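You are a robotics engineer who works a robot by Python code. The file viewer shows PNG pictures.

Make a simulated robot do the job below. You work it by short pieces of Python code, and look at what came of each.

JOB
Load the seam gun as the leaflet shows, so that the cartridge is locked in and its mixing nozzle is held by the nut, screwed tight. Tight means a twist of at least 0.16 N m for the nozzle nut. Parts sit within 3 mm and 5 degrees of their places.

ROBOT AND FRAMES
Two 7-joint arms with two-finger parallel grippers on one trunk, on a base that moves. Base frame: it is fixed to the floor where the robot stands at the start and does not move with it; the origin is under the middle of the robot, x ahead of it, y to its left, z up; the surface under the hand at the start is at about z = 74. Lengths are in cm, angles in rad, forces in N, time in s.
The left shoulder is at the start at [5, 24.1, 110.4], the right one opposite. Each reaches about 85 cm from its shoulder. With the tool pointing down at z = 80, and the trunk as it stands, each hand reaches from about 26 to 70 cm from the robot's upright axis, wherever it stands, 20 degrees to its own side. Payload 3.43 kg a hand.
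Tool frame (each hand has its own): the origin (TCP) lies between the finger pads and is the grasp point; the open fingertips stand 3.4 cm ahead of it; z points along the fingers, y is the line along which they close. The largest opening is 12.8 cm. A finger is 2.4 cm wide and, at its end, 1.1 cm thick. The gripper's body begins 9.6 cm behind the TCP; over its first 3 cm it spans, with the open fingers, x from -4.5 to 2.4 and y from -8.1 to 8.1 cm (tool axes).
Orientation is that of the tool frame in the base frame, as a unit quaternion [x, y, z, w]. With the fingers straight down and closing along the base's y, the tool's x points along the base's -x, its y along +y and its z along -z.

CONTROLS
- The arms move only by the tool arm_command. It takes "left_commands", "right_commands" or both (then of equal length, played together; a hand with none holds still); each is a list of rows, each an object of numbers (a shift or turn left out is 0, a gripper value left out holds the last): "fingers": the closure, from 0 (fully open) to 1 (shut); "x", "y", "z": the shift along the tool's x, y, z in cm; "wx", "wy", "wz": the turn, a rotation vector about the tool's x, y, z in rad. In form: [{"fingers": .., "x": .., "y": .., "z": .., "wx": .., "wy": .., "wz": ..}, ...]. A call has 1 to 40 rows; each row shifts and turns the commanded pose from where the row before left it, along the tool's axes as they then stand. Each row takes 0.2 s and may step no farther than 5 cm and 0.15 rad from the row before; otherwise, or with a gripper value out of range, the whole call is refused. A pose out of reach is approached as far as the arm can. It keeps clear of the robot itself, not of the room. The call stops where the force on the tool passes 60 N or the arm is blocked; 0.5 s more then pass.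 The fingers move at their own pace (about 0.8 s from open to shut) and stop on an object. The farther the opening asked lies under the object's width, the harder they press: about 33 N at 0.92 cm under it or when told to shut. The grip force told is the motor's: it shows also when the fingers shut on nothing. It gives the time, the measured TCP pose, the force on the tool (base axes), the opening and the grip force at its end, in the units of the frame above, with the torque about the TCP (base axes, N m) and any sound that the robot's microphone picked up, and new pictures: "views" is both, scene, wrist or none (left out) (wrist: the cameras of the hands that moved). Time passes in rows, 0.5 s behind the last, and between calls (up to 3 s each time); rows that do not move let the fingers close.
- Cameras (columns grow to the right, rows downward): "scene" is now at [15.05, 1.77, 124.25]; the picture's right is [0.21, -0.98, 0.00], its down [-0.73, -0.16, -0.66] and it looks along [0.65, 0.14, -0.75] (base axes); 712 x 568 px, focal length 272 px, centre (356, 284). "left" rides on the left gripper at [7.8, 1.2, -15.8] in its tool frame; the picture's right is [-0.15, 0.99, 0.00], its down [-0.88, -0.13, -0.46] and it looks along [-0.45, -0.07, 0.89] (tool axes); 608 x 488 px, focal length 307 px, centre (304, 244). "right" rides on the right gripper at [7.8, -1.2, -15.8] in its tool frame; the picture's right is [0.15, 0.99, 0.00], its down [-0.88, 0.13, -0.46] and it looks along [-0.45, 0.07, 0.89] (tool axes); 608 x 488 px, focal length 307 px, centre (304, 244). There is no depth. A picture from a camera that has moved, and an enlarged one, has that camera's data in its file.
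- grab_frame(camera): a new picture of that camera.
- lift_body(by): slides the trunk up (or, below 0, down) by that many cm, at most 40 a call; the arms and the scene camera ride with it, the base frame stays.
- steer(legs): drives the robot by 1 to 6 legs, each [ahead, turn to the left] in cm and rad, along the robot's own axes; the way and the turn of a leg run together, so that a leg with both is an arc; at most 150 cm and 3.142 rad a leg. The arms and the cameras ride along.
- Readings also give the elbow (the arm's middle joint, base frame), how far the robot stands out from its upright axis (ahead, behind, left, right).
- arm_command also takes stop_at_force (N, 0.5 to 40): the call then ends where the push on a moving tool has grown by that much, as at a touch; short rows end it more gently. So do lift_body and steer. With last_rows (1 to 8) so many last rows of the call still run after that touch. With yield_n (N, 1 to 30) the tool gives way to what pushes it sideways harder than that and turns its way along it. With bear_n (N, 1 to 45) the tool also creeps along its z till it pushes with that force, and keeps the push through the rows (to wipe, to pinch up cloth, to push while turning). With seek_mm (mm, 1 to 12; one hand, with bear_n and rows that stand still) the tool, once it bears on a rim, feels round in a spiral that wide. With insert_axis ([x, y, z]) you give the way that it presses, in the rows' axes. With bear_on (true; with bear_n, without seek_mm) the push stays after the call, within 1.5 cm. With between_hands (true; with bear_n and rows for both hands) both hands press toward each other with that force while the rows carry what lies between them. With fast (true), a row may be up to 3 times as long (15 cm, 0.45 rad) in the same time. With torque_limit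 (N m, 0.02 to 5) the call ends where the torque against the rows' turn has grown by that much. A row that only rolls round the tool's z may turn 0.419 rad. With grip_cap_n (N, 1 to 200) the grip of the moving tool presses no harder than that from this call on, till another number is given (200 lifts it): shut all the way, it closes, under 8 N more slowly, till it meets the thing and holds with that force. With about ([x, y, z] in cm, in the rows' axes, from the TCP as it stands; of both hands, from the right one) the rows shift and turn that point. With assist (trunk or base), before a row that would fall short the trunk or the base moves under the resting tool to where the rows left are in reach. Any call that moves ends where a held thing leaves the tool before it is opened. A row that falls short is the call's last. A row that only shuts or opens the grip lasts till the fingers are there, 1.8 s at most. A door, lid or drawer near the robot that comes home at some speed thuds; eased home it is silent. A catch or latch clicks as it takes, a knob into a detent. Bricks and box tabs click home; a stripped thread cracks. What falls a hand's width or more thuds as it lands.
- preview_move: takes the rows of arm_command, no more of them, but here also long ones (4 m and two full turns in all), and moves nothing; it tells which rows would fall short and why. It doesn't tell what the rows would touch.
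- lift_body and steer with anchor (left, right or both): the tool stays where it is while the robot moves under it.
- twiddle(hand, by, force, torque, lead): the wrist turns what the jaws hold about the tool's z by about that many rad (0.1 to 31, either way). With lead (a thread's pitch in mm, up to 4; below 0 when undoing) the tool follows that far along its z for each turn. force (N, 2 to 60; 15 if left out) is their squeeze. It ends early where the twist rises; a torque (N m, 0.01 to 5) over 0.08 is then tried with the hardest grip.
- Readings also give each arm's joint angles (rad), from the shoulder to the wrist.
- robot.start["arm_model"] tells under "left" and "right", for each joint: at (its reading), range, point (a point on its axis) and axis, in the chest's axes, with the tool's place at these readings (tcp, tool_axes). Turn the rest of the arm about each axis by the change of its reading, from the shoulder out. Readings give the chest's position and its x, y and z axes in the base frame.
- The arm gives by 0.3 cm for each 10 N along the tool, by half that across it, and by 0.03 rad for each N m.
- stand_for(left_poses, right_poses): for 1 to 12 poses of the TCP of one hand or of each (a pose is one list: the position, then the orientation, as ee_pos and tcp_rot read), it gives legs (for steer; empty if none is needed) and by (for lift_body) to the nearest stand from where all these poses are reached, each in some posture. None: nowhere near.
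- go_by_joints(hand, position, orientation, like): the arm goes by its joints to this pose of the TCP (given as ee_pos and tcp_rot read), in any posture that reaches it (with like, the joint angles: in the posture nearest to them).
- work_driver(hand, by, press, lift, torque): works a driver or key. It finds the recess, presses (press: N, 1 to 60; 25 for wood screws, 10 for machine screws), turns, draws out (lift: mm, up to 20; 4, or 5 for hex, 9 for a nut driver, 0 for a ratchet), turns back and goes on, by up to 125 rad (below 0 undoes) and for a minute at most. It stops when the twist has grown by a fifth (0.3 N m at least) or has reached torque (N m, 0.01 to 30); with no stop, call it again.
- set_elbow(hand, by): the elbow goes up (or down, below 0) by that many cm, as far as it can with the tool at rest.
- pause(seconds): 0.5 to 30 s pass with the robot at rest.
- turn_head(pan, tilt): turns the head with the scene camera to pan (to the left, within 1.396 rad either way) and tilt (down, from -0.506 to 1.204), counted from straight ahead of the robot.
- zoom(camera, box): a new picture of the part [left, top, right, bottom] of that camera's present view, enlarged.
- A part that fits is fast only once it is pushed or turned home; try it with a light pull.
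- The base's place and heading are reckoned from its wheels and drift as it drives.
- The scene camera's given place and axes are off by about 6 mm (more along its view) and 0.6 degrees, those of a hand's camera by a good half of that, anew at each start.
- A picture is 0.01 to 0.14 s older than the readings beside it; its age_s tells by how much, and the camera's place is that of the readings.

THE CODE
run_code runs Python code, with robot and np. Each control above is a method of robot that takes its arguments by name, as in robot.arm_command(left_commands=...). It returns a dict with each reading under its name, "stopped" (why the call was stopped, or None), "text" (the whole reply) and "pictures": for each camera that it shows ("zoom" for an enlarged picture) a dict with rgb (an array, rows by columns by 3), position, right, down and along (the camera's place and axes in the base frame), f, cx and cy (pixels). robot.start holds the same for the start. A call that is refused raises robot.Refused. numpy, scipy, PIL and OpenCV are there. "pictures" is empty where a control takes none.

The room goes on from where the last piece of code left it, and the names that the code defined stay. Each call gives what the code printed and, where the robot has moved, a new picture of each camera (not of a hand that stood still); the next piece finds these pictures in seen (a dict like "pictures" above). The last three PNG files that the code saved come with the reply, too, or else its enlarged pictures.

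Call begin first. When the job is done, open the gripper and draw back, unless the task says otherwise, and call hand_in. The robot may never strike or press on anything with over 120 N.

Request:
begin()

```text
The code runs in /workdir/runs/start0.
time: 0.0
left_ee_pos: [34.09, 27.71, 117.86]
left_tcp_rot: [0.0, 1.0, 0.0, -0.001]
left_wrist_force: [0.3, -0.7, -0.1]
left_moment: [-0.01, -0.01, -0.01]
left_width: 12.81
left_grasp_force: 0.1
left_joint angles: [-0.157, 2.398, 0.724, 1.721, -0.667, 1.785, -2.501]
left_elbow: [10.21, 44.1, 133.71]
right_ee_pos: [43.97, -0.02, 108.93]
right_tcp_rot: [-0.001, 1.0, 0.0, 0.0]
right_wrist_force: [-0.1, 0.4, -0.3]
right_moment: [0.0, 0.04, -0.01]
right_width: 12.81
right_grasp_force: 0.1
right_joint angles: [1.848, 0.105, -1.216, 1.304, -1.386, 2.004, -1.852]
right_elbow: [34.54, -25.53, 119.59]
trunk travel left (down, up): [-27.5, 12.6]
robot x, y, heading: [-0.15, 0.03, 0.001]
stands out: [48.5, 28.0, 51.6, 32.3]
chest position: [0.05, -0.01, 110.25]
chest axes: [[1.0, 0.0, 0.0], [0.0, 1.0, 0.0], [0.0, 0.0, 1.0]]
head pan, tilt: [0.216, 0.845]
at 0 s; pictures: scene, right, left
```

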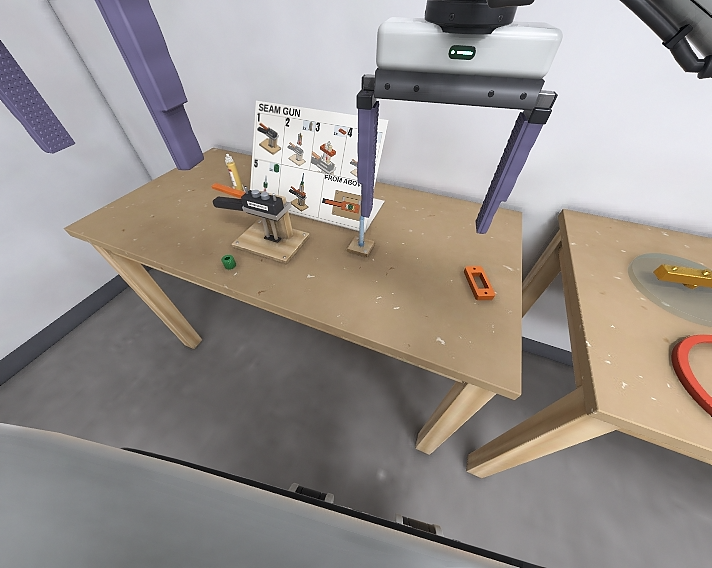

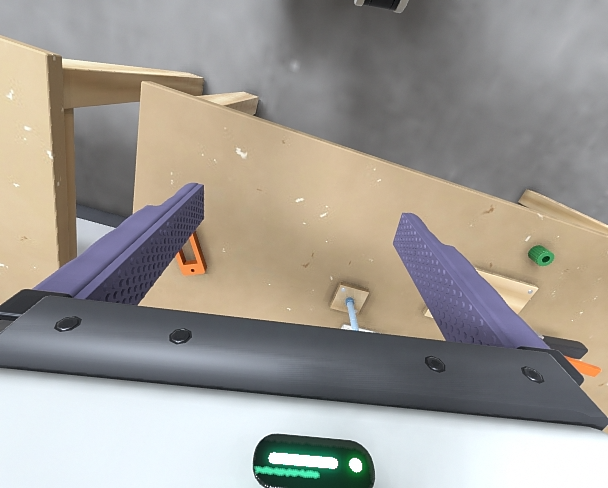

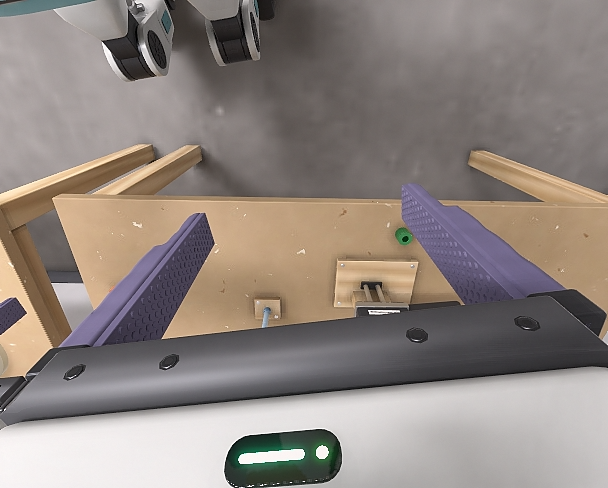

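```python
r=robot.zoom(camera="scene",box=[240,90,400,230])
r=robot.zoom(camera="scene",box=[195,140,325,280])
print(robot.start.keys())
print(robot.start["arm_model"])
```

```text
dict_keys(['stopped', 'text', 'time', 'left_ee_pos', 'left_tcp_rot', 'left_wrist_force', 'left_moment', 'left_width', 'left_grasp_force', 'left_joint angles', 'left_elbow', 'right_ee_pos', 'right_tcp_rot', 'right_wrist_force', 'right_moment', 'right_width', 'right_grasp_force', 'right_joint angles', 'right_elbow', 'trunk travel left (down, up)', 'robot x, y, heading', 'stands out', 'chest position', 'chest axes', 'head pan, tilt', 'pictures', 'arm_model'])
{'left': {'at': [-0.15708, 2.39773, 0.72501, 1.72159, -0.66706, 1.78547, -2.50106], 'range': [[-1.15192, 2.96706], [-0.40143, 2.56563], [-2.56563, 2.56563], [0.03491, 2.51327], [-2.86234, 2.86234], [-2.00713, 2.00713], [-3.00197, 3.00197]], 'point': [[5.0, 17.68, 0.0], [5.0, 24.12, 0.0], [6.07, 30.41, 6.76], [10.19, 44.13, 23.18], [18.17, 39.72, 26.77], [34.15, 27.8, 31.13], [34.15, 27.8, 25.63]], 'axis': [[0.0, -1.0, 0.0], [0.9877, 0.0, -0.1564], [-0.1151, -0.6772, -0.7268], [0.5757, 0.5508, -0.6043], [-0.783, 0.5842, -0.2136], [0.5979, 0.8015, 0.0002], [-0.0006, 0.0002, 1.0]], 'slides': [False, False, False, False, False, False, False], 'tcp': [34.16, 27.79, 7.53], 'tool_axes': [[-1.0, 0.0005, -0.0006], [0.0005, 1.0, -0.0002], [0.0006, -0.0002, -1.0]]}, 'right': {'at': [1.84848, 0.10472, -1.21632, 1.30376, -1.38509, 2.00381, -1.85145], 'range': [[-1.15192, 2.96706], [-0.40143, 2.56563], [-2.56563, 2.56563], [0.03491, 2.51327], [-2.86234, 2.86234], [-2.00713, 2.00713], [-3.00197, 3.00197]], 'point': [[5.0, -17.67, 0.0], [5.0, -24.11, 0.0], [13.89, -25.09, 2.54], [34.65, -25.49, 9.17], [38.91, -17.81, 13.54], [44.04, -0.02, 22.1], [44.04, -0.02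, 16.6]], 'axis': [[0.0, -1.0, 0.0], [0.2741, 0.0, -0.9617], [0.9564, -0.1046, 0.2726], [-0.292, -0.3451, 0.892], [0.2516, 0.8721, 0.4198], [-0.9608, 0.2773, -0.0003], [0.0003, 0.0002, -1.0]], 'slides': [False, False, False, False, False, False, False], 'tcp': [44.05, -0.02, -1.5], 'tool_axes': [[-1.0, 0.0003, -0.0003], [0.0003, 1.0, 0.0002], [0.0003, 0.0002, -1.0]]}}
at 0 s; pictures: 002_zoom.png, 003_zoom.png
```

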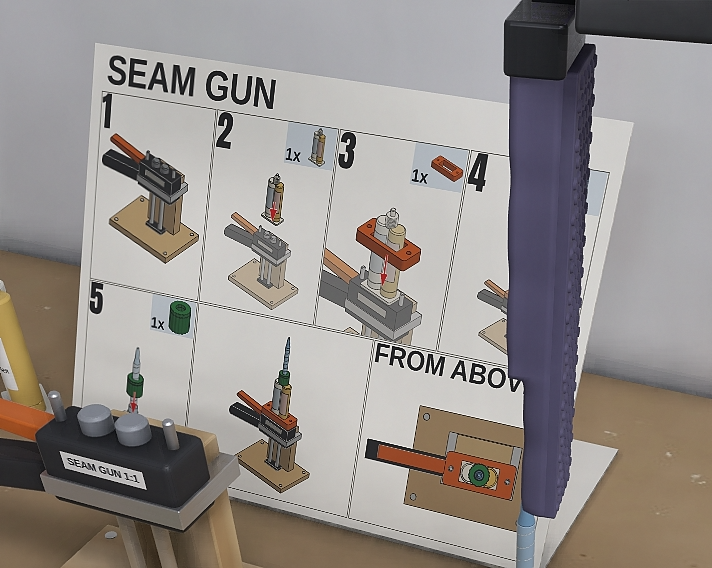

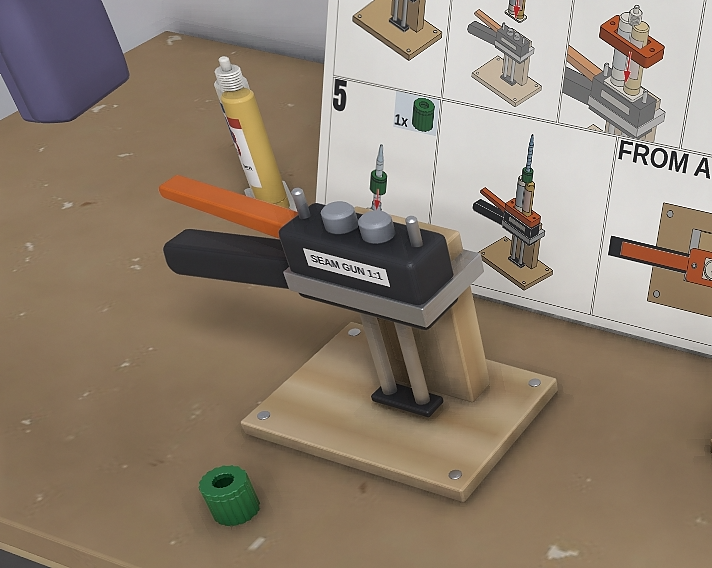

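```python
from scipy.spatial.transform import Rotation as R
from PIL import Image, ImageDraw
import cv2, json
np.set_printoptions(precision=3,suppress=True,linewidth=150)
def ray(p,u,v):
    d=np.array(p['along'])+np.array(p['right'])*(u-p['cx'])/p['f']+np.array(p['down'])*(v-p['cy'])/p['f']
    return np.array(p['position'],float), d/np.linalg.norm(d)
def onz(p,u,v,z):
    o,d=ray(p,u,v); return o+d*(z-o[2])/d[2]
def proj(p,X):
    X=np.array(X,float)-np.array(p['position']); a=X@np.array(p['along'])
    return np.array([p['cx']+p['f']*(X@np.array(p['right']))/a, p['cy']+p['f']*(X@np.array(p['down']))/a])
def tri(obs):
    A=np.zeros((3,3));b=np.zeros(3)
    for p,u,v in obs:
        o,d=ray(p,u,v);M=np.eye(3)-np.outer(d,d);A+=M;b+=M@o
    X=np.linalg.solve(A,b)
    return X,[np.linalg.norm(np.cross(X-ray(p,u,v)[0],ray(p,u,v)[1])) for p,u,v in obs]
S=robot.start['pictures']
print({k:v for k,v in S['scene'].items() if k!='rgb'})
s=S['scene']
for n,(u,v,z) in dict(nut=(229,263,75),plate=(479,283,75),nozstand=(361,246,75.5),base1=(232,243,75),base2=(285,262,75),base3=(309,234,75),cart=(240,195,75),tabFL=(65,229,74),tabFR=(520,393,74),tabBR=(522,211,74),tabBL=(213,148,74),leafR=(365,229,74)).items():
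    print(n,onz(s,u,v,z))
print(tri([(s,229,262),(S['left'],403,236),(S['right'],541,256)]))
print(tri([(s,361,245),(S['left'],267,309),(S['right'],350,299)]))
```

```text
{'position': array([ 15.05,   1.77, 124.25]), 'right': array([ 0.214, -0.977,  0.   ]), 'down': array([-0.73 , -0.16 , -0.664]), 'along': array([ 0.649,  0.142, -0.747]), 'f': 271.6, 'cx': 356.0, 'cy': 284.0, 'age_s': 0.027}
nut [57.862 45.046 75.   ]
plate [ 64.55  -18.013  75.   ]
nozstand [71.289 12.716 75.5  ]
base1 [65.37  48.395 75.   ]
base2 [61.344 30.941 75.   ]
base3 [73.84  28.639 75.   ]
cart [89.108 58.69  75.   ]
tabFL [ 61.532 101.918  74.   ]
tabFR [ 39.106 -23.582  74.   ]
tabBR [101.288 -34.57   74.   ]
tabBL [124.284  91.073  74.   ]
leafR [80.959 13.462 74.   ]
(array([57.044, 44.917, 76.07 ]), [np.float64(0.6219132118892627), np.float64(0.3774162834264928), np.float64(0.34281116555755636)])
(array([71.912, 13.111, 75.387]), [np.float64(0.27746194817292363), np.float64(0.089692372304067), np.float64(0.283083029638223)])
at 0 s; pictures: none, as the robot has not moved
```

```python
ST={'r':robot.start}
def upd(r):
    if 'left_ee_pos' in r: ST['r']=r
    return r
def pose(h):
    r=ST['r']; return np.array(r[h+'_ee_pos'],float), R.from_quat(r[h+'_tcp_rot'])
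def rows_between(p0,R0,p1,R1,step=4.0,astep=0.12,n=None,fingers=None):
    rv=(R0.inv()*R1).as_rotvec()
    if n is None: n=int(max(1,np.ceil(np.linalg.norm(p1-p0)/step),np.ceil(np.linalg.norm(rv)/astep)))
    rows=[];Rc=R0
    for i in range(n):
        d=Rc.inv().apply((p1-p0)/n)
        row=dict(x=d[0],y=d[1],z=d[2],wx=rv[0]/n,wy=rv[1]/n,wz=rv[2]/n)
        row={k:float(v) for k,v in row.items()}
        if fingers is not None: row['fingers']=float(fingers)
        rows.append(row);Rc=Rc*R.from_rotvec(rv/n)
    return rows
def brief(r,h=None):
    for hh in ([h] if h else ['left','right']):
        Rm=R.from_quat(r[hh+'_tcp_rot']).as_matrix()
        print(hh,'pos',np.array(r[hh+'_ee_pos']),'x',Rm[:,0],'y',Rm[:,1],'z',Rm[:,2],'\n   F',r[hh+'_wrist_force'],'M',r[hh+'_moment'],'w',r[hh+'_width'],'g',r[hh+'_grasp_force'],'q',r[hh+'_joint angles'],'elb',r[hh+'_elbow'])
    print('   t',r['time'],'stopped:',r['stopped'], {k:v for k,v in r.items() if k not in robot.start and k!='pictures'})
def cmd(h,rows,show=True,**kw):
    r=upd(robot.arm_command(**{h+'_commands':rows},**kw))
    if show: brief(r,h)
    return r
def mv(h,p=None,Rt=None,step=4.0,astep=0.12,n=None,fingers=None,show=True,**kw):
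    p0,R0=pose(h)
    p1=p0 if p is None else np.array(p,float); R1=R0 if Rt is None else Rt
    rows=rows_between(p0,R0,p1,R1,step,astep,n,fingers)
    while len(rows)>40:
        r=cmd(h,rows[:40],show=False,**kw); rows=rows[40:]
        if r['stopped']: brief(r,h); return r
    return cmd(h,rows,show=show,**kw)
def prev(h,p=None,Rt=None,step=4.0,astep=0.12):
    p0,R0=pose(h)
    p1=p0 if p is None else np.array(p,float); R1=R0 if Rt is None else Rt
    r=robot.preview_move(**{h+'_commands':rows_between(p0,R0,p1,R1,step,astep)})
    print(r['text']); return r
def frame(z,y):
    z=np.array(z,float);z/=np.linalg.norm(z);y=np.array(y,float);y-=z*(y@z);y/=np.linalg.norm(y)
    return R.from_matrix(np.column_stack([np.cross(y,z),y,z]))
r=mv('right',[38,-22,112])
print(r['text'])
z1=robot.zoom(camera="scene",box=[245,95,395,230])
z2=robot.zoom(camera="scene",box=[310,105,390,175])
z3=robot.zoom(camera="scene",box=[305,165,385,230])
```

```text
right pos [ 38.2  -22.13 111.91] x [-1.    -0.002 -0.002] y [-0.002  1.     0.004] z [ 0.002  0.004 -1.   ] 
   F [-0.4, -0.2, -0.5] M [0.01, 0.0, 0.02] w 12.81 g 0.1 q [2.278, 0.82, -1.641, 1.773, -0.991, 1.894, -2.108] elb [22.41, -45.42, 124.82]
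   t 1.7 stopped: None {"right joints allow a turn about the tool's z of": [5.411, -0.873]}
time: 1.7
left_ee_pos: [34.11, 27.72, 117.86]
left_tcp_rot: [0.0, 1.0, -0.001, -0.001]
left_wrist_force: [-0.2, 0.8, -1.1]
left_moment: [0.01, 0.04, -0.03]
left_width: 12.81
left_grasp_force: 0.1
left_joint angles: [-0.157, 2.398, 0.726, 1.719, -0.667, 1.787, -2.503]
left_elbow: [10.11, 44.21, 133.2]
right_ee_pos: [38.2, -22.13, 111.91]
right_tcp_rot: [-0.001, 1.0, 0.002, 0.001]
right_wrist_force: [-0.4, -0.2, -0.5]
right_moment: [0.01, 0.0, 0.02]
right_width: 12.81
right_grasp_force: 0.1
right_joint angles: [2.278, 0.82, -1.641, 1.773, -0.991, 1.894, -2.108]
right_elbow: [22.41, -45.42, 124.82]
right joints allow a turn about the tool's z of: [5.411, -0.873]
trunk travel left (down, up): [-27.5, 12.6]
robot x, y, heading: [-0.15, 0.03, 0.001]
stands out: [42.7, 28.0, 51.6, 51.8]
chest position: [0.05, -0.03, 110.23]
chest axes: [[1.0, 0.0, -0.0001], [0.0, 1.0, -0.0001], [0.0001, 0.0001, 1.0]]
head pan, tilt: [0.216, 0.845]
at 2 s; pictures: scene, right, 005_zoom.png, 006_zoom.png, 007_zoom.png
```

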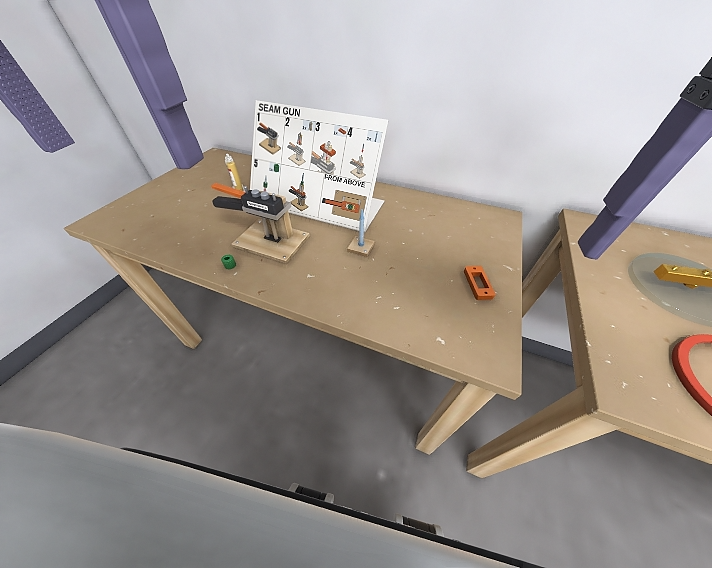

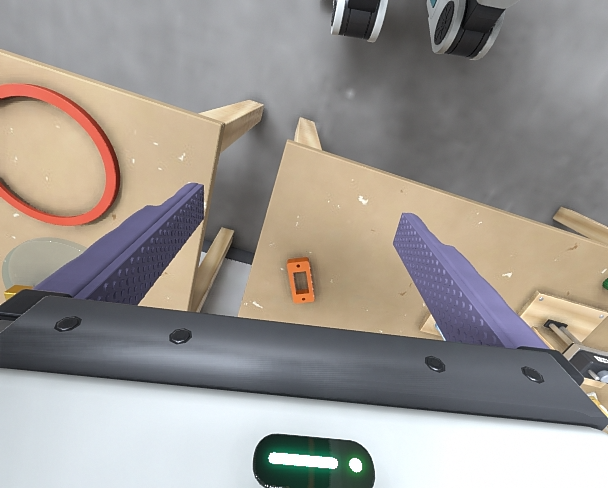

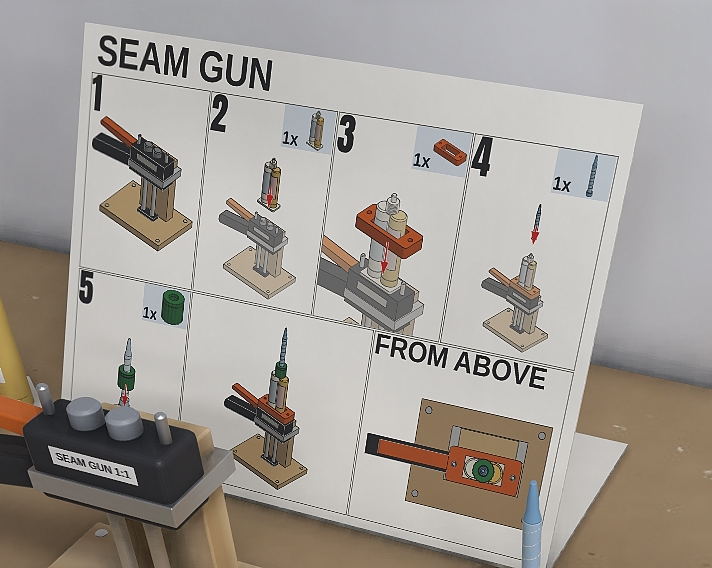

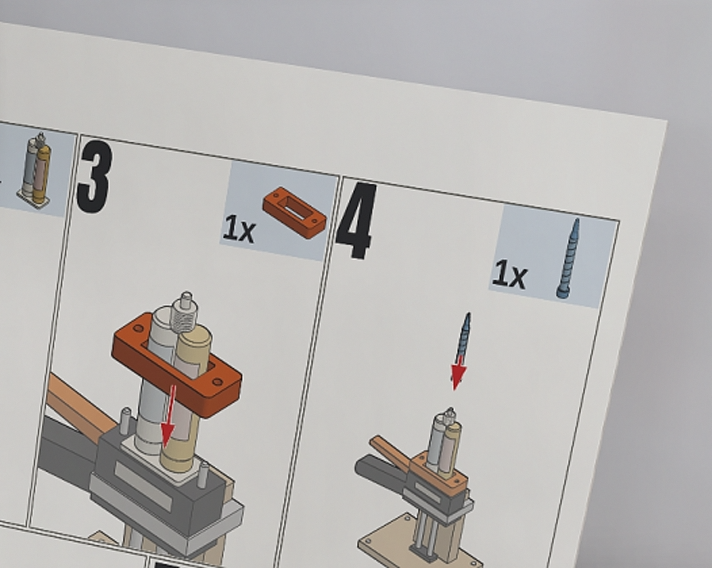

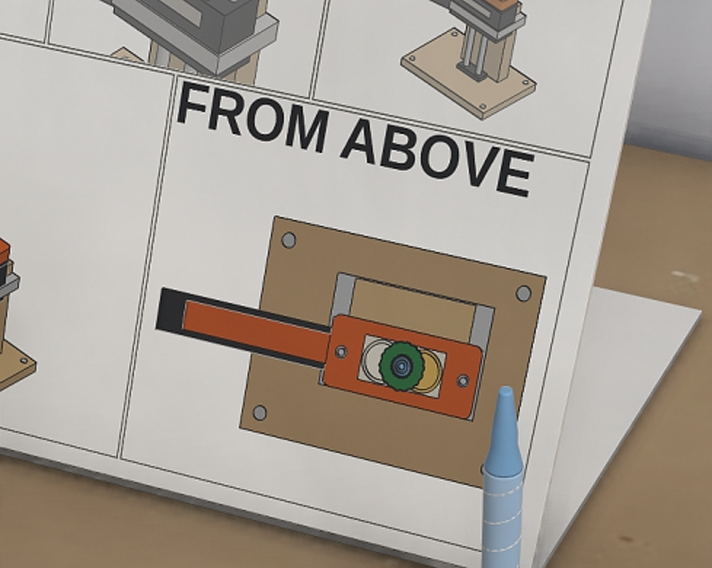

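```python
print(onz(S['left'],140,78,0),onz(S['left'],235,62,0))
r=upd(robot.steer(legs=[[0,1.408],[41.2,0],[0,-1.585],[8,0]]))
print(r['text'])
```

```text
[ 14.086 -32.818   0.   ] [14.343  4.477  0.   ]
time: 12.7
left_ee_pos: [51.79, 60.79, 117.9]
left_tcp_rot: [0.09, 0.996, 0.001, 0.0]
left_wrist_force: [-0.6, -1.0, -0.8]
left_moment: [0.03, -0.01, 0.0]
left_width: 12.81
left_grasp_force: 0.2
left_joint angles: [-0.157, 2.398, 0.726, 1.719, -0.667, 1.787, -2.503]
left_elbow: [31.27, 81.24, 133.24]
right_ee_pos: [46.66, 11.13, 111.87]
right_tcp_rot: [0.09, 0.996, 0.0, 0.0]
right_wrist_force: [-0.8, 0.8, 0.1]
right_moment: [-0.01, -0.01, -0.05]
right_width: 12.81
right_grasp_force: 0.1
right_joint angles: [2.274, 0.817, -1.639, 1.775, -0.993, 1.895, -2.103]
right_elbow: [27.12, -8.9, 124.88]
trunk travel left (down, up): [-27.4, 12.7]
robot x, y, heading: [13.26, 39.92, -0.181]
stands out: [42.7, 28.0, 51.6, 51.7]
chest position: [13.26, 39.59, 110.33]
chest axes: [[0.9839, -0.1789, 0.0003], [0.1789, 0.9839, 0.0], [-0.0003, 0.0001, 1.0]]
head pan, tilt: [0.216, 0.845]
at 13 s; pictures: scene, right, left
```

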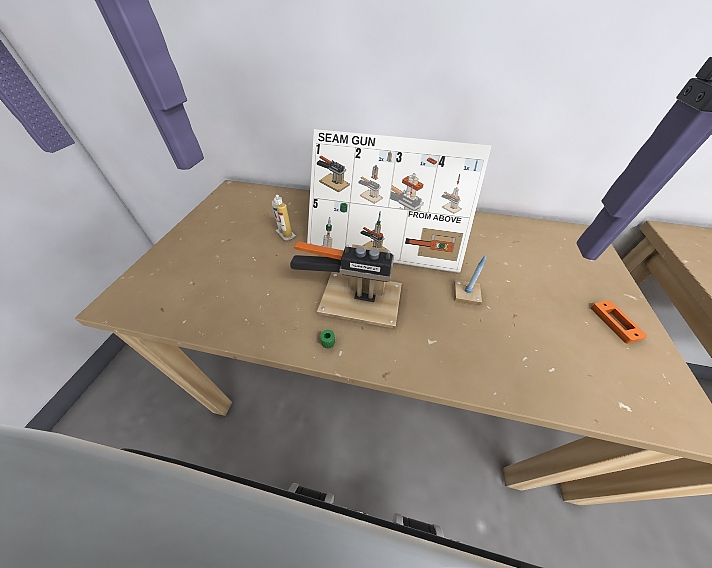

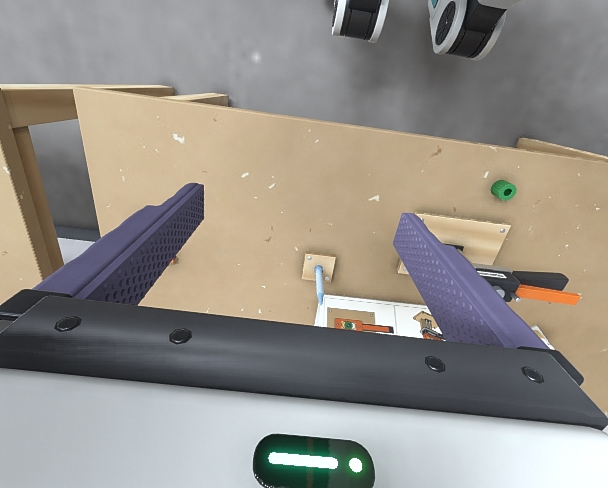

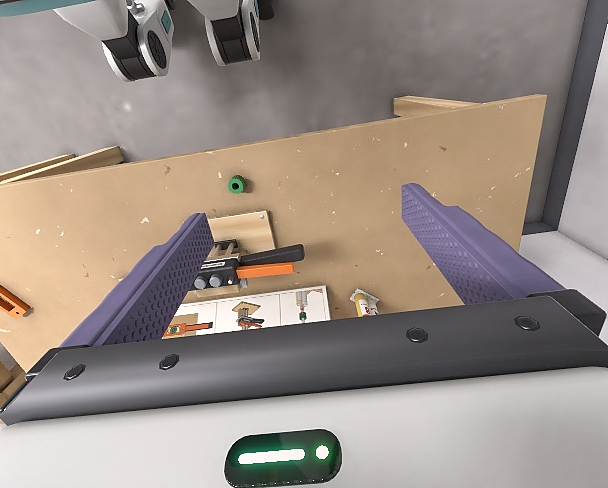

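```python
r=upd(robot.steer(legs=[[7,0]]))
brief(r); print(r['robot x, y, heading'])
s=r['pictures']['scene']; S1=s
def save(p,name): Image.fromarray(np.asarray(p['rgb']).astype(np.uint8)).save(name)
def zm(cam,X,half,cur=None):
    p=cur if cur is not None else robot.grab_frame(camera=cam)['pictures'][cam]
    u,v=proj(p,X); H,W=p['rgb'].shape[:2]; hw=half*W/H
    u=min(max(u,hw),W-hw); v=min(max(v,half),H-half)
    z=robot.zoom(camera=cam,box=[int(round(u-hw)),int(round(v-half)),int(round(u+hw)),int(round(v+half))])['pictures']['zoom']
    return z
zc=zm('scene',[85,58,80],45,s)
zg=zm('scene',[67,39,86],50,s)
zl=zm('scene',[88,42,92],48,s)
```

```text
left pos [ 58.69  59.64 117.83] x [-0.984  0.179  0.002] y [0.179 0.984 0.002] z [-0.002  0.002 -1.   ] 
   F [0.6, 0.3, 0.1] M [-0.02, 0.02, -0.02] w 12.81 g 0.1 q [-0.157, 2.398, 0.726, 1.719, -0.667, 1.787, -2.503] elb [37.85, 79.94, 133.64]
right pos [ 53.58   9.88 111.91] x [-0.984  0.177  0.   ] y [0.177 0.984 0.002] z [ 0.     0.002 -1.   ] 
   F [0.3, 0.0, 0.4] M [0.02, -0.01, 0.02] w 12.81 g 0.0 q [2.274, 0.817, -1.639, 1.775, -0.993, 1.895, -2.103] elb [34.2, -10.47, 124.68]
   t 14.0 stopped: None {}
[19.87, 38.02, -0.175]
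at 14 s; pictures: scene, right, left, 012_zoom.png, 013_zoom.png, 014_zoom.png
```

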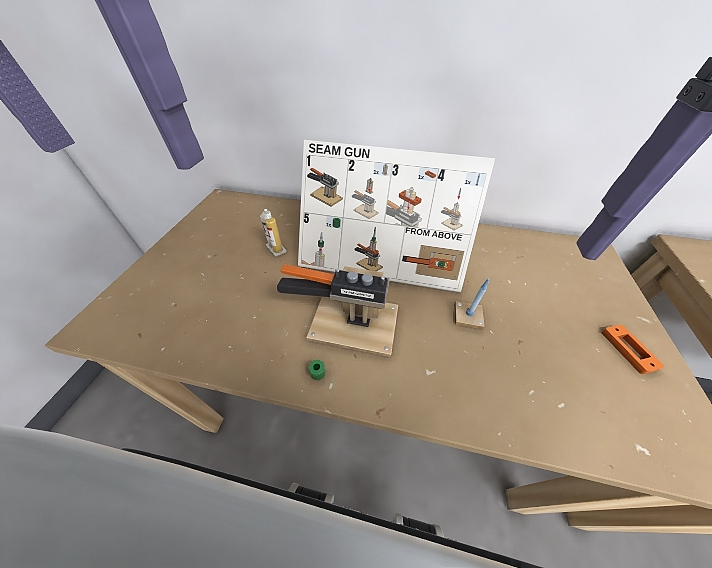

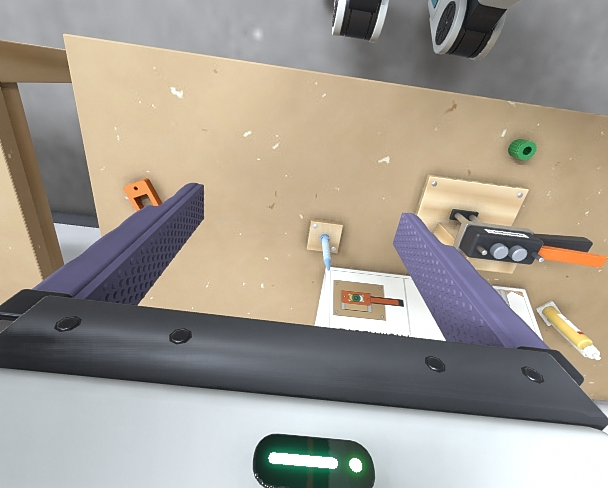

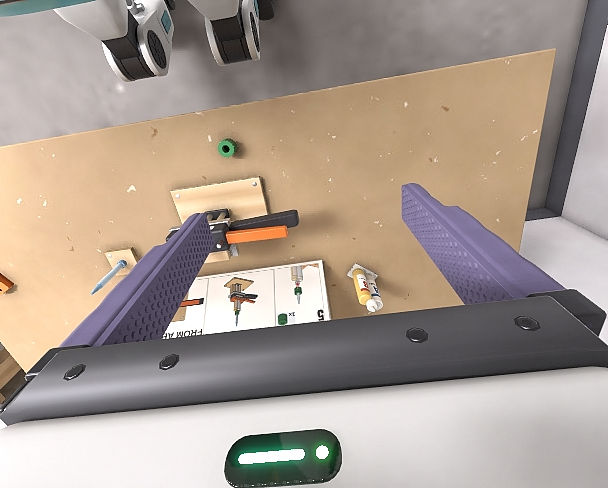

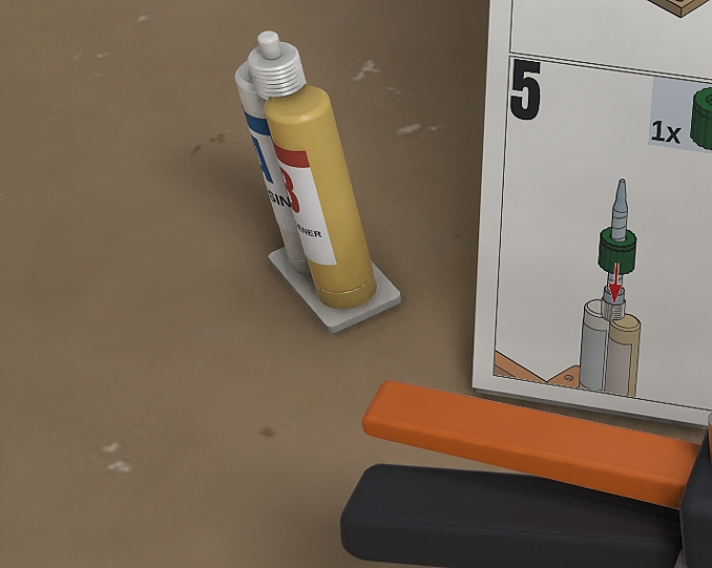

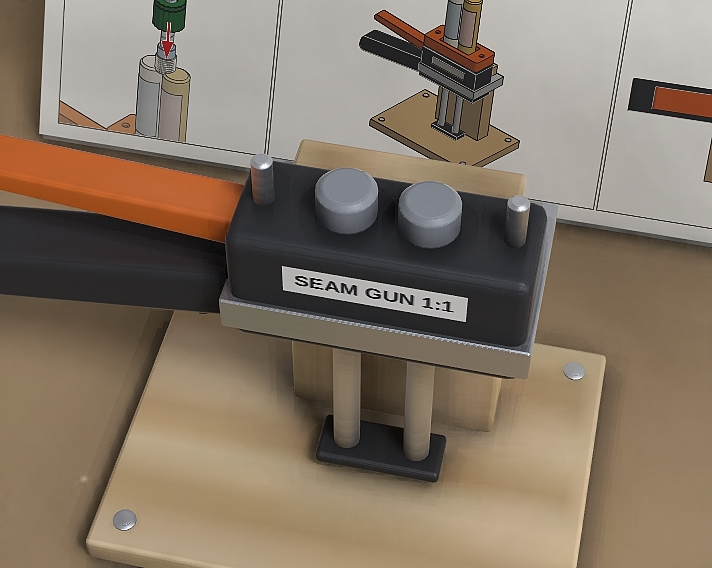

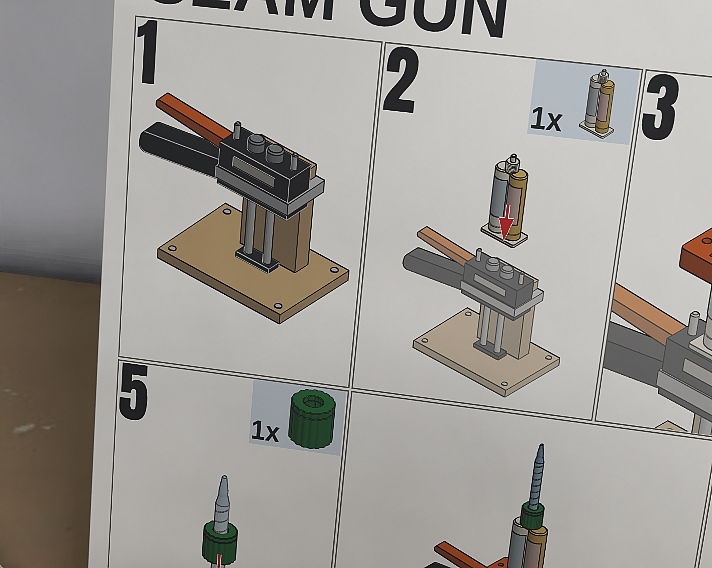

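```python
L1=seen['left'];R1=seen['right']
print({k:v for k,v in zg.items() if k!='rgb'})
print('cart tip',tri([(zc,268,36),(L1,372,309)]))
print('pin R',tri([(zg,518,202),(R1,484,253)]))
print('plunger R',tri([(zg,430,200),(R1,499,252)]))
print('plunger L',tri([(zg,346,188),(R1,519,255)]))
zr=zm('right',[67,39,88],40,R1)
zlc=zm('left',[85,58,80],40,L1)
```

```text
{'position': array([ 35.17,  37.41, 124.16]), 'right': array([ 0.037, -0.999, -0.   ]), 'down': array([-0.747, -0.028, -0.664]), 'along': array([ 0.664,  0.025, -0.748]), 'f': 1534.8, 'cx': 367.3, 'cy': 238.8, 'age_s': 0.033}
cart tip (array([92.3  , 62.048, 86.13 ]), [np.float64(0.27050450468623993), np.float64(0.27050450468621234)])
pin R (array([66.684, 34.145, 90.726]), [np.float64(0.1622606593980551), np.float64(0.1622606593980314)])
plunger R (array([67.098, 36.715, 90.084]), [np.float64(0.029863314429266423), np.float64(0.02986331442925123)])
plunger L (array([67.381, 39.317, 90.372]), [np.float64(0.14509755457785825), np.float64(0.14509755457785387)])
at 14 s; pictures: 016_zoom.png, 017_zoom.png
```

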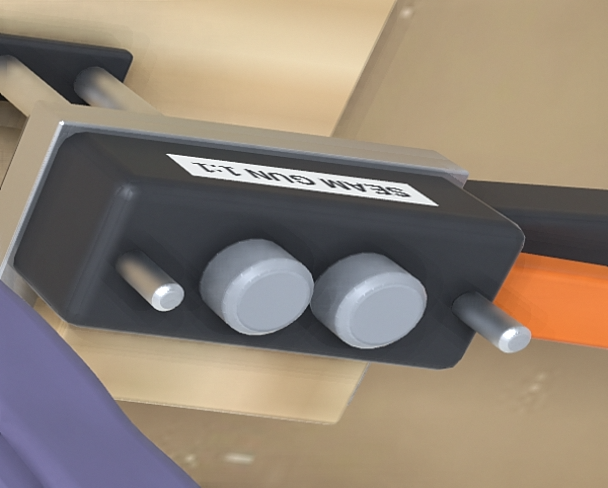

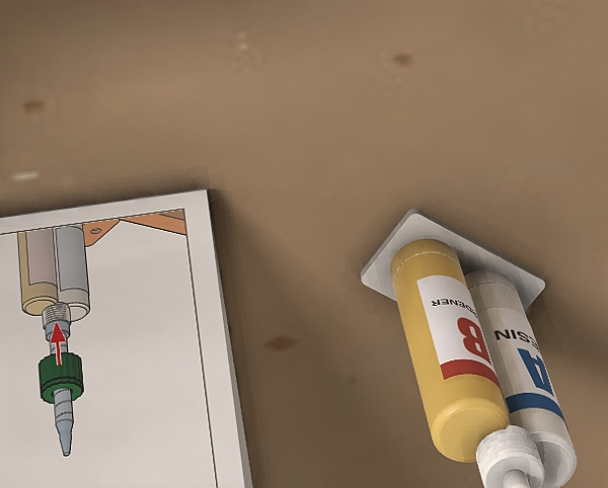

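```python
for n,(u,v) in dict(c1=(412,209),c2=(360,275),c3=(547,283)).items(): print(n,onz(zlc,u,v,74.3))
for n,(u,v) in dict(a=(268,254),b=(334,329),c=(401,294)).items(): print(n,onz(zc,u,v,74.3))
print('leaflet TL',tri([(S1,303,141),(robot.start['pictures']['scene'],255,101)]),'BL',onz(S1,298,269,74.5),'TR',tri([(S1,495,158),(robot.start['pictures']['scene'],389,120)]),'BR',onz(S1,461,291,74.5))
print('pinR',tri([(zg,518,202),(zr,169,297)]),'pinL',tri([(zg,261,160),(zr,516,339)]))
print('plR',tri([(zg,430,201),(zr,271,299)]),'plL',tri([(zg,346,188),(zr,383,312)]))
p,Rr=pose('right')
Rt=Rr*R.from_rotvec([0,0.6,0])
print(Rt.as_matrix()[:,2])
prev('right',p+[-8,0,0],Rt)
```

```text
c1 [88.333 61.723 74.3  ]
c2 [90.501 59.156 74.3  ]
c3 [93.11  65.732 74.3  ]
a [93.462 65.152 74.3  ]
b [88.669 61.047 74.3  ]
c [91.014 58.642 74.3  ]
leaflet TL (array([101.872,  52.188,  99.301]), [np.float64(0.42165434974076765), np.float64(0.42165434974077715)]) BL [83.842 54.169 74.5  ] TR (array([93.922, 10.373, 99.427]), [np.float64(0.34027697208854185), np.float64(0.34027697208853086)]) BR [77.947 13.903 74.5  ]
pinR (array([66.569, 34.159, 90.852]), [np.float64(0.1645163378272811), np.float64(0.16451633782728228)]) pinL (array([67.639, 41.895, 91.279]), [np.float64(0.18507871550916127), np.float64(0.18507871550916613)])
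plR (array([66.938, 36.768, 90.41 ]), [np.float64(0.17420743542775266), np.float64(0.17420743542774939)]) plL (array([67.295, 39.322, 90.512]), [np.float64(0.18085338756479155), np.float64(0.18085338756478886)])
[-0.556  0.102 -0.825]
every row is in reach
at 14 s; pictures: scene
```

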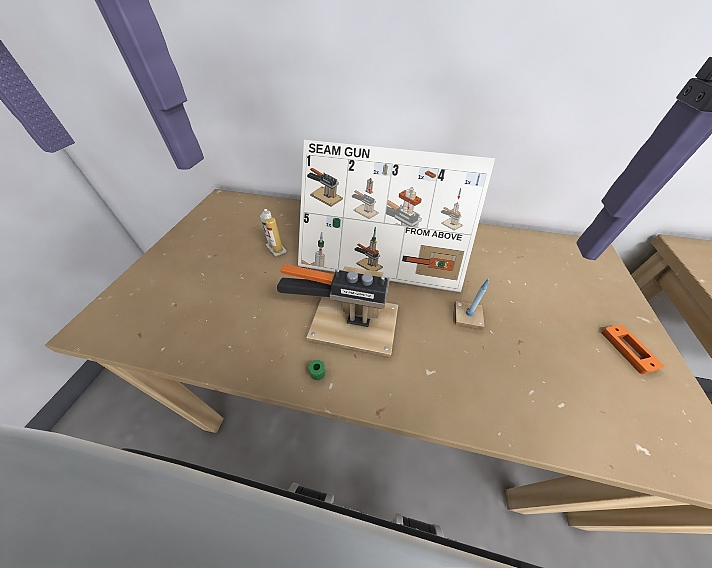

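```python
r=mv('right',p+[-8,0,0],Rt)
```

```text
right pos [ 45.66   9.85 111.95] x [-0.809  0.145  0.569] y [0.178 0.984 0.003] z [-0.56   0.104 -0.822] 
   F [0.1, -0.6, -0.2] M [0.01, -0.02, 0.0] w 12.81 g 0.1 q [2.494, 0.702, -2.175, 1.665, -0.459, 2.016, -2.276] elb [32.77, -7.62, 129.26]
   t 15.4 stopped: None {"right joints allow a turn about the tool's z of": [5.411, -0.698]}
at 15 s; pictures: scene, right
```

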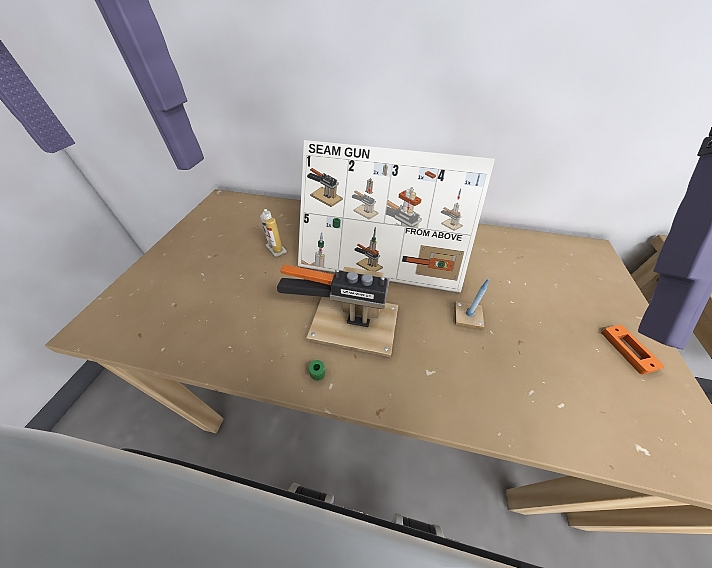

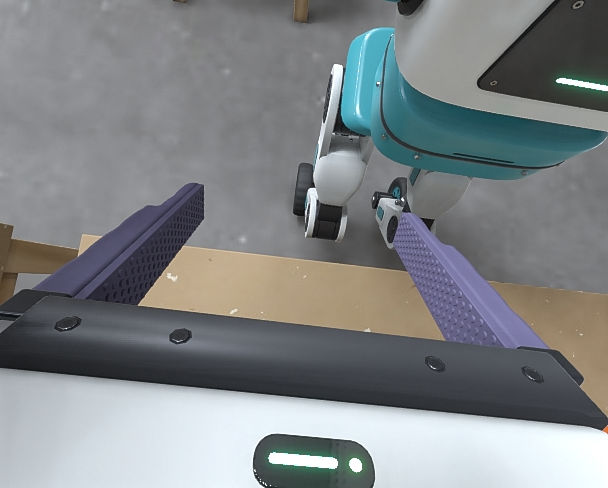

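```python
Rb=seen['right']
def torob(X):
    x,y,h=ST['r']['robot x, y, heading']; d=np.array(X)[:2]-[x,y]
    return np.array([d[0]*np.cos(h)+d[1]*np.sin(h),-d[0]*np.sin(h)+d[1]*np.cos(h),X[2]])
for n,(u,v) in dict(front=(520,181),front2=(440,172),chest=(600,128),knee=(327,240)).items():
    print(n,[torob(onz(Rb,u,v,z)) for z in (30,45,60,74,85,95)])
print('edge',torob(onz(Rb,300,258,74)),torob(onz(Rb,590,292,74)))
Rc=frame([0,0,-1],[np.cos(0.70),np.sin(0.70),0])
for Rq in (Rc,Rc*R.from_rotvec([0,0,np.pi/2]),Rc*R.from_rotvec([0,0,-np.pi/2])):
    print(robot.stand_for(left_poses=[[92,62.3,82]+list(Rq.as_quat()),[92,62.3,98]+list(Rq.as_quat())])['text'])
```

```text
front [array([-13.246,  57.347,  30.   ]), array([-6.278, 45.023, 45.   ]), array([ 0.691, 32.698, 60.   ]), array([ 7.195, 21.194, 74.   ]), array([12.306, 12.156, 85.   ]), array([16.951,  3.94 , 95.   ])]
front2 [array([-12.135,  27.48 ,  30.   ]), array([-5.334, 19.667, 45.   ]), array([ 1.467, 11.854, 60.   ]), array([ 7.814,  4.562, 74.   ]), array([12.801, -1.167, 85.   ]), array([17.335, -6.375, 95.   ])]
chest [array([-38.801,  88.876,  30.   ]), array([-27.972,  71.788,  45.   ]), array([-17.143,  54.7  ,  60.   ]), array([-7.035, 38.751, 74.   ]), array([ 0.906, 26.22 , 85.   ]), array([ 8.126, 14.828, 95.   ])]
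knee [array([16.998, -9.685, 30.   ]), array([ 19.398, -11.883,  45.   ]), array([ 21.797, -14.082,  60.   ]), array([ 24.037, -16.133,  74.   ]), array([ 25.797, -17.745,  85.   ]), array([ 27.396, -19.21 ,  95.   ])]
edge [ 27.94  -20.672  74.   ] [27.521 36.115 74.   ]
legs: [[0.0, 0.464], [16.77, 0.0], [0.0, -0.464]]
by: 0.0
legs: [[0.0, 0.464], [16.77, 0.0], [0.0, -0.464]]
by: 0.0
legs: [[0.0, 0.464], [16.77, 0.0], [0.0, -0.464]]
by: 0.0
at 15 s; pictures: scene
```

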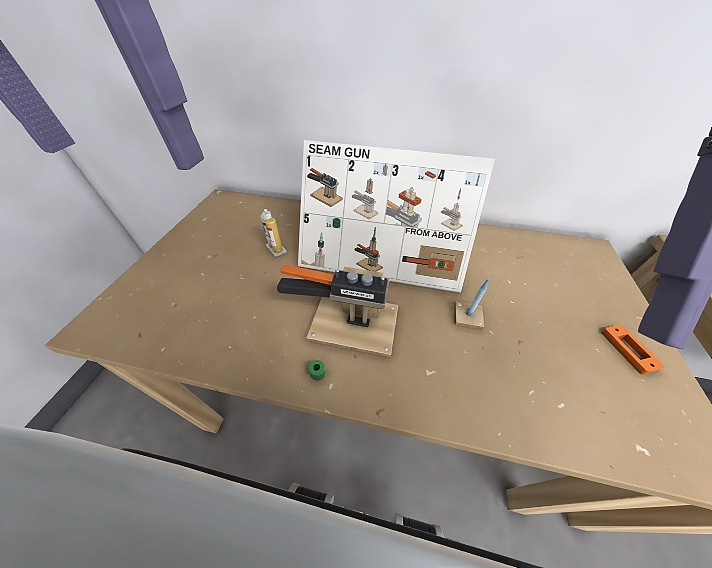

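```python
def yawR(a):  # tool down, tool y along base angle a
    return frame([0,0,-1],[np.cos(a),np.sin(a),0])
r=mv('right',[53.6,9.9,112],yawR(np.pi/2-0.175))
r=upd(robot.steer(legs=[[7,0]],stop_at_force=10))
brief(r); print(r['robot x, y, heading'])
prev('left',[88,62,100],yawR(np.pi/2-0.175))
prev('left',[92,62.3,98],yawR(0.70))
prev('left',[92,62.3,82],yawR(0.70))
```

```text
right pos [ 53.72  10.06 111.94] x [-0.985  0.171 -0.009] y [ 0.171  0.985 -0.007] z [ 0.007 -0.009 -1.   ] 
   F [-1.1, 1.7, 0.3] M [0.02, 0.03, 0.03] w 12.81 g 0.1 q [2.63, 0.73, -2.112, 1.778, -0.819, 1.679, -2.276] elb [29.96, -7.58, 130.95]
   t 16.9 stopped: None {"right joints allow a turn about the tool's z of": [5.411, -0.873]}
left pos [ 65.43  58.37 117.89] x [-0.984  0.177 -0.002] y [0.177 0.984 0.   ] z [ 0.002 -0.    -1.   ] 
   F [0.6, 0.3, -1.1] M [-0.02, 0.03, 0.01] w 12.81 g 0.1 q [-0.159, 2.398, 0.726, 1.721, -0.667, 1.785, -2.501] elb [44.77, 78.61, 133.43]
right pos [ 60.48   8.93 111.81] x [-0.985  0.171 -0.005] y [ 0.171  0.985 -0.006] z [ 0.003 -0.006 -1.   ] 
   F [0.6, -0.2, 0.5] M [0.01, 0.04, 0.0] w 12.81 g 0.1 q [2.63, 0.731, -2.112, 1.778, -0.817, 1.681, -2.276] elb [36.58, -8.81, 130.86]
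   t 18.8 stopped: None {}
[26.79, 37.08, -0.175]
every row is in reach
left hand would fall short: row 6, 7, 8, 9 (row 6: joint 1, 7 at its end (1 is at the shoulder); short by 1.6 cm and 0.035 rad; another posture of the arm reaches the last pose; with assist the robot looks for a place from which the rows are in reach)
left hand would fall short: row 8, 9, 10, 11, 12 (row 8: joint 1, 7 at its end (1 is at the shoulder); short by 1.3 cm and 0.017 rad; another posture of the arm reaches the last pose; with assist the robot looks for a place from which the rows are in reach)
at 19 s; pictures: scene, right, left
```

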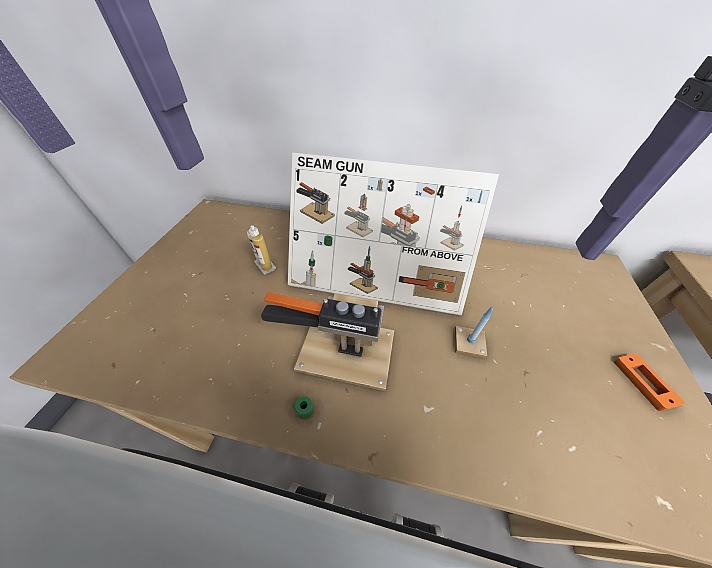

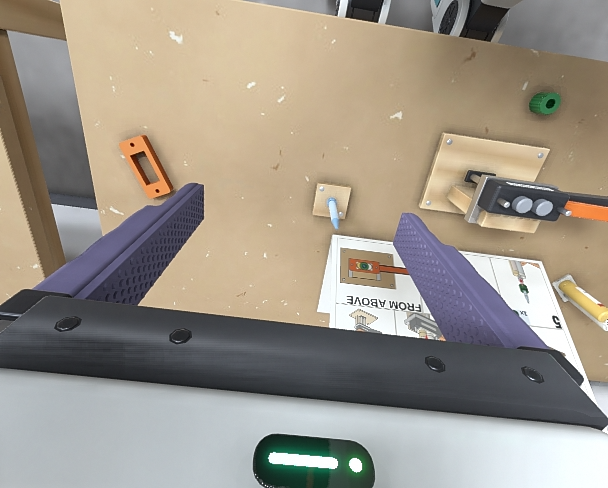

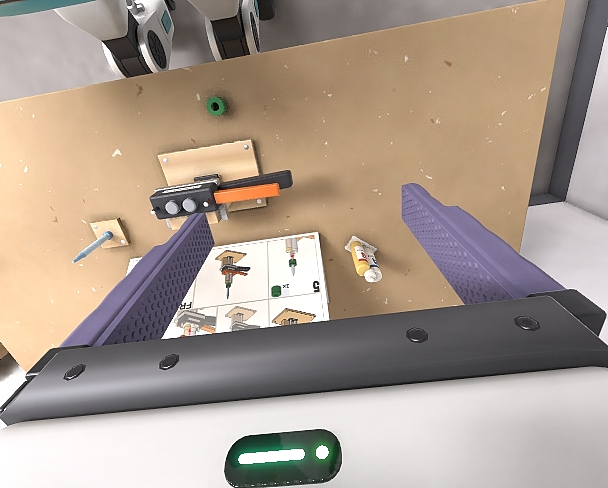

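```python
from scipy.optimize import least_squares
AM=robot.start['arm_model']
def fk(h,q,chest=None):
    m=AM[h]; Rm=np.eye(3); t=np.zeros(3); pts=[]
    for i in range(7):
        a=np.array(m['axis'][i]);a=a/np.linalg.norm(a);P=np.array(m['point'][i])
        pts.append(Rm@P+t)
        Ri=R.from_rotvec(a*(q[i]-m['at'][i])).as_matrix()
        t=t+Rm@(P-Ri@P); Rm=Rm@Ri
    tcp=Rm@np.array(m['tcp'])+t; T=Rm@np.array(m['tool_axes']).T
    r=ST['r'] if chest is None else chest
    C=np.array(r['chest axes']).T; c=np.array(r['chest position'])
    return C@tcp+c, R.from_matrix(C@T), [C@x+c for x in pts]
for h in ('left','right'):
    a,b,c=fk(h,ST['r'][h+'_joint angles']); print(a,ST['r'][h+'_ee_pos'],(b.inv()*pose(h)[1]).as_rotvec(),c[3])
def ik(h,p,Rt,q0=None,ntry=30,chest=None,seed=0,wq=0.02):
    rg=np.array(AM[h]['range']);rs=np.random.RandomState(seed);out=[];mid=rg.mean(1);hw=(rg[:,1]-rg[:,0])/2
    for k in range(ntry):
        s0=np.clip(q0,rg[:,0]+1e-3,rg[:,1]-1e-3) if (q0 is not None and k==0) else rs.uniform(rg[:,0],rg[:,1])
        def f(q):
            a,b,_=fk(h,q,chest); return np.r_[a-p,30*(b.inv()*Rt).as_rotvec(),wq*10*((q-mid)/hw)**4]
        o=least_squares(f,s0,bounds=(rg[:,0],rg[:,1]),max_nfev=60)
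        if np.linalg.norm(o.fun[:6])<0.1:
            if not any(np.abs(o.x-x).max()<0.3 for _,x in out): out.append((np.min(np.minimum(o.x-rg[:,0],rg[:,1]-o.x)),o.x))
    out.sort(key=lambda x:-x[0]); return out
for P,a in (([92,62.3,82],0.70),([92,62.3,82],0.70+np.pi),([67,38,100],1.433),([67,38,100],1.433+np.pi)):
    print(P,a)
    for m,q in ik('left',np.array(P),yawR(a),ntry=14): print('  ',round(m,2),q,fk('left',q)[2][3])
```

```text
[ 65.527  58.513 117.867] [65.43, 58.37, 117.89] [-0.001 -0.003 -0.001] [ 44.862  78.857 133.557]
[ 60.515   8.968 111.974] [60.48, 8.93, 111.81] [-0.001 -0.001  0.001] [ 36.73   -8.754 130.984]
[92, 62.3, 82] 0.7
   0.54 [ 1.511  0.682 -1.629  0.947  1.589 -1.465 -0.426] [ 64.202  73.32  108.728]
   0.15 [ 1.447 -0.247  1.49   0.947  1.698  1.541  1.752] [ 64.989  49.169 106.752]
   0.15 [ 1.507 -0.248  1.619  0.948 -1.557 -1.481 -1.394] [ 65.122  49.115 108.308]
[92, 62.3, 82] 3.8415926535897933
   0.54 [ 1.51   0.682 -1.626  0.948 -1.555  1.466 -0.426] [ 64.199  73.324 108.699]
   0.19 [ 1.66  -0.215  1.961  0.948  1.277  1.325 -1.372] [ 65.431  49.943 112.339]
   0.18 [ 1.336 -0.226  1.244  0.948  1.917  1.652 -1.363] [ 64.709  49.798 103.857]
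   0.16 [ 1.594 -0.237  1.812  0.948 -1.728 -1.393  1.754] [ 65.3    49.397 110.606]
   0.16 [ 1.388 -0.24   1.361  0.948 -1.329 -1.6    1.763] [ 64.839  49.395 105.22 ]
[67, 38, 100] 1.433
   0.51 [ 2.123  0.464 -1.786  1.838 -1.086  1.493 -1.8  ] [ 62.482  67.695 124.992]
   0.48 [ 2.084  0.471 -1.739  1.838  2.027 -1.526  1.358] [ 62.953  67.798 124.052]
[67, 38, 100] 4.574592653589793
   0.52 [ 2.133  0.462 -1.797  1.838 -1.079  1.484  1.337] [ 62.358  67.651 125.237]
   0.47 [ 2.076  0.472 -1.73   1.838  2.022 -1.533 -1.78 ] [ 63.046  67.801 123.866]
at 19 s; pictures: none, as the robot has not moved
```

```python
P=np.array([72,60,114.]);Rt=yawR(1.2)
sol=ik('left',P,Rt,q0=np.array([2,0.7,-1.7,1.5,1.8,-1.5,0.5]),ntry=1);print(sol)
try:
    r=upd(robot.go_by_joints(hand='left',position=list(P),orientation=list(Rt.as_quat()),like=list(sol[0][1])))
    brief(r); print(r['text'][:300])
except robot.Refused as e: print('refused',e)
```

```text
[(np.float64(0.1036845035247611), array([ 2.515,  0.896, -1.975,  1.617,  2.155, -1.903,  0.509]))]
left pos [ 72.08  60.03 113.99] x [-0.932  0.362 -0.003] y [ 0.362  0.932 -0.004] z [ 0.001 -0.004 -1.   ] 
   F [-1.0, -0.1, -0.5] M [0.01, 0.01, -0.01] w 12.81 g 0.1 q [2.524, 0.897, -1.99, 1.613, 2.159, -1.897, 0.499] elb [52.38, 80.4, 126.9]
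right pos [ 60.36   8.89 112.01] x [-0.985  0.171 -0.007] y [ 0.171  0.985 -0.007] z [ 0.005 -0.008 -1.   ] 
   F [0.3, 0.5, -0.3] M [-0.01, -0.02, 0.0] w 12.81 g 0.0 q [2.628, 0.733, -2.11, 1.78, -0.819, 1.679, -2.274] elb [36.58, -8.81, 130.86]
   t 28.9 stopped: None {}
time: 28.9
left_ee_pos: [72.08, 60.03, 113.99]
left_tcp_rot: [0.184, 0.983, -0.002, 0.001]
left_wrist_force: [-1.0, -0.1, -0.5]
left_moment: [0.01, 0.01, -0.01]
left_width: 12.81
left_grasp_force: 0.1
left_joint angles: [2.524, 0.897, -1.99, 1.613, 2.159, -1.897, 0.499]
left_elbow: [52.38, 80.4, 126
at 29 s; pictures: scene, left
```

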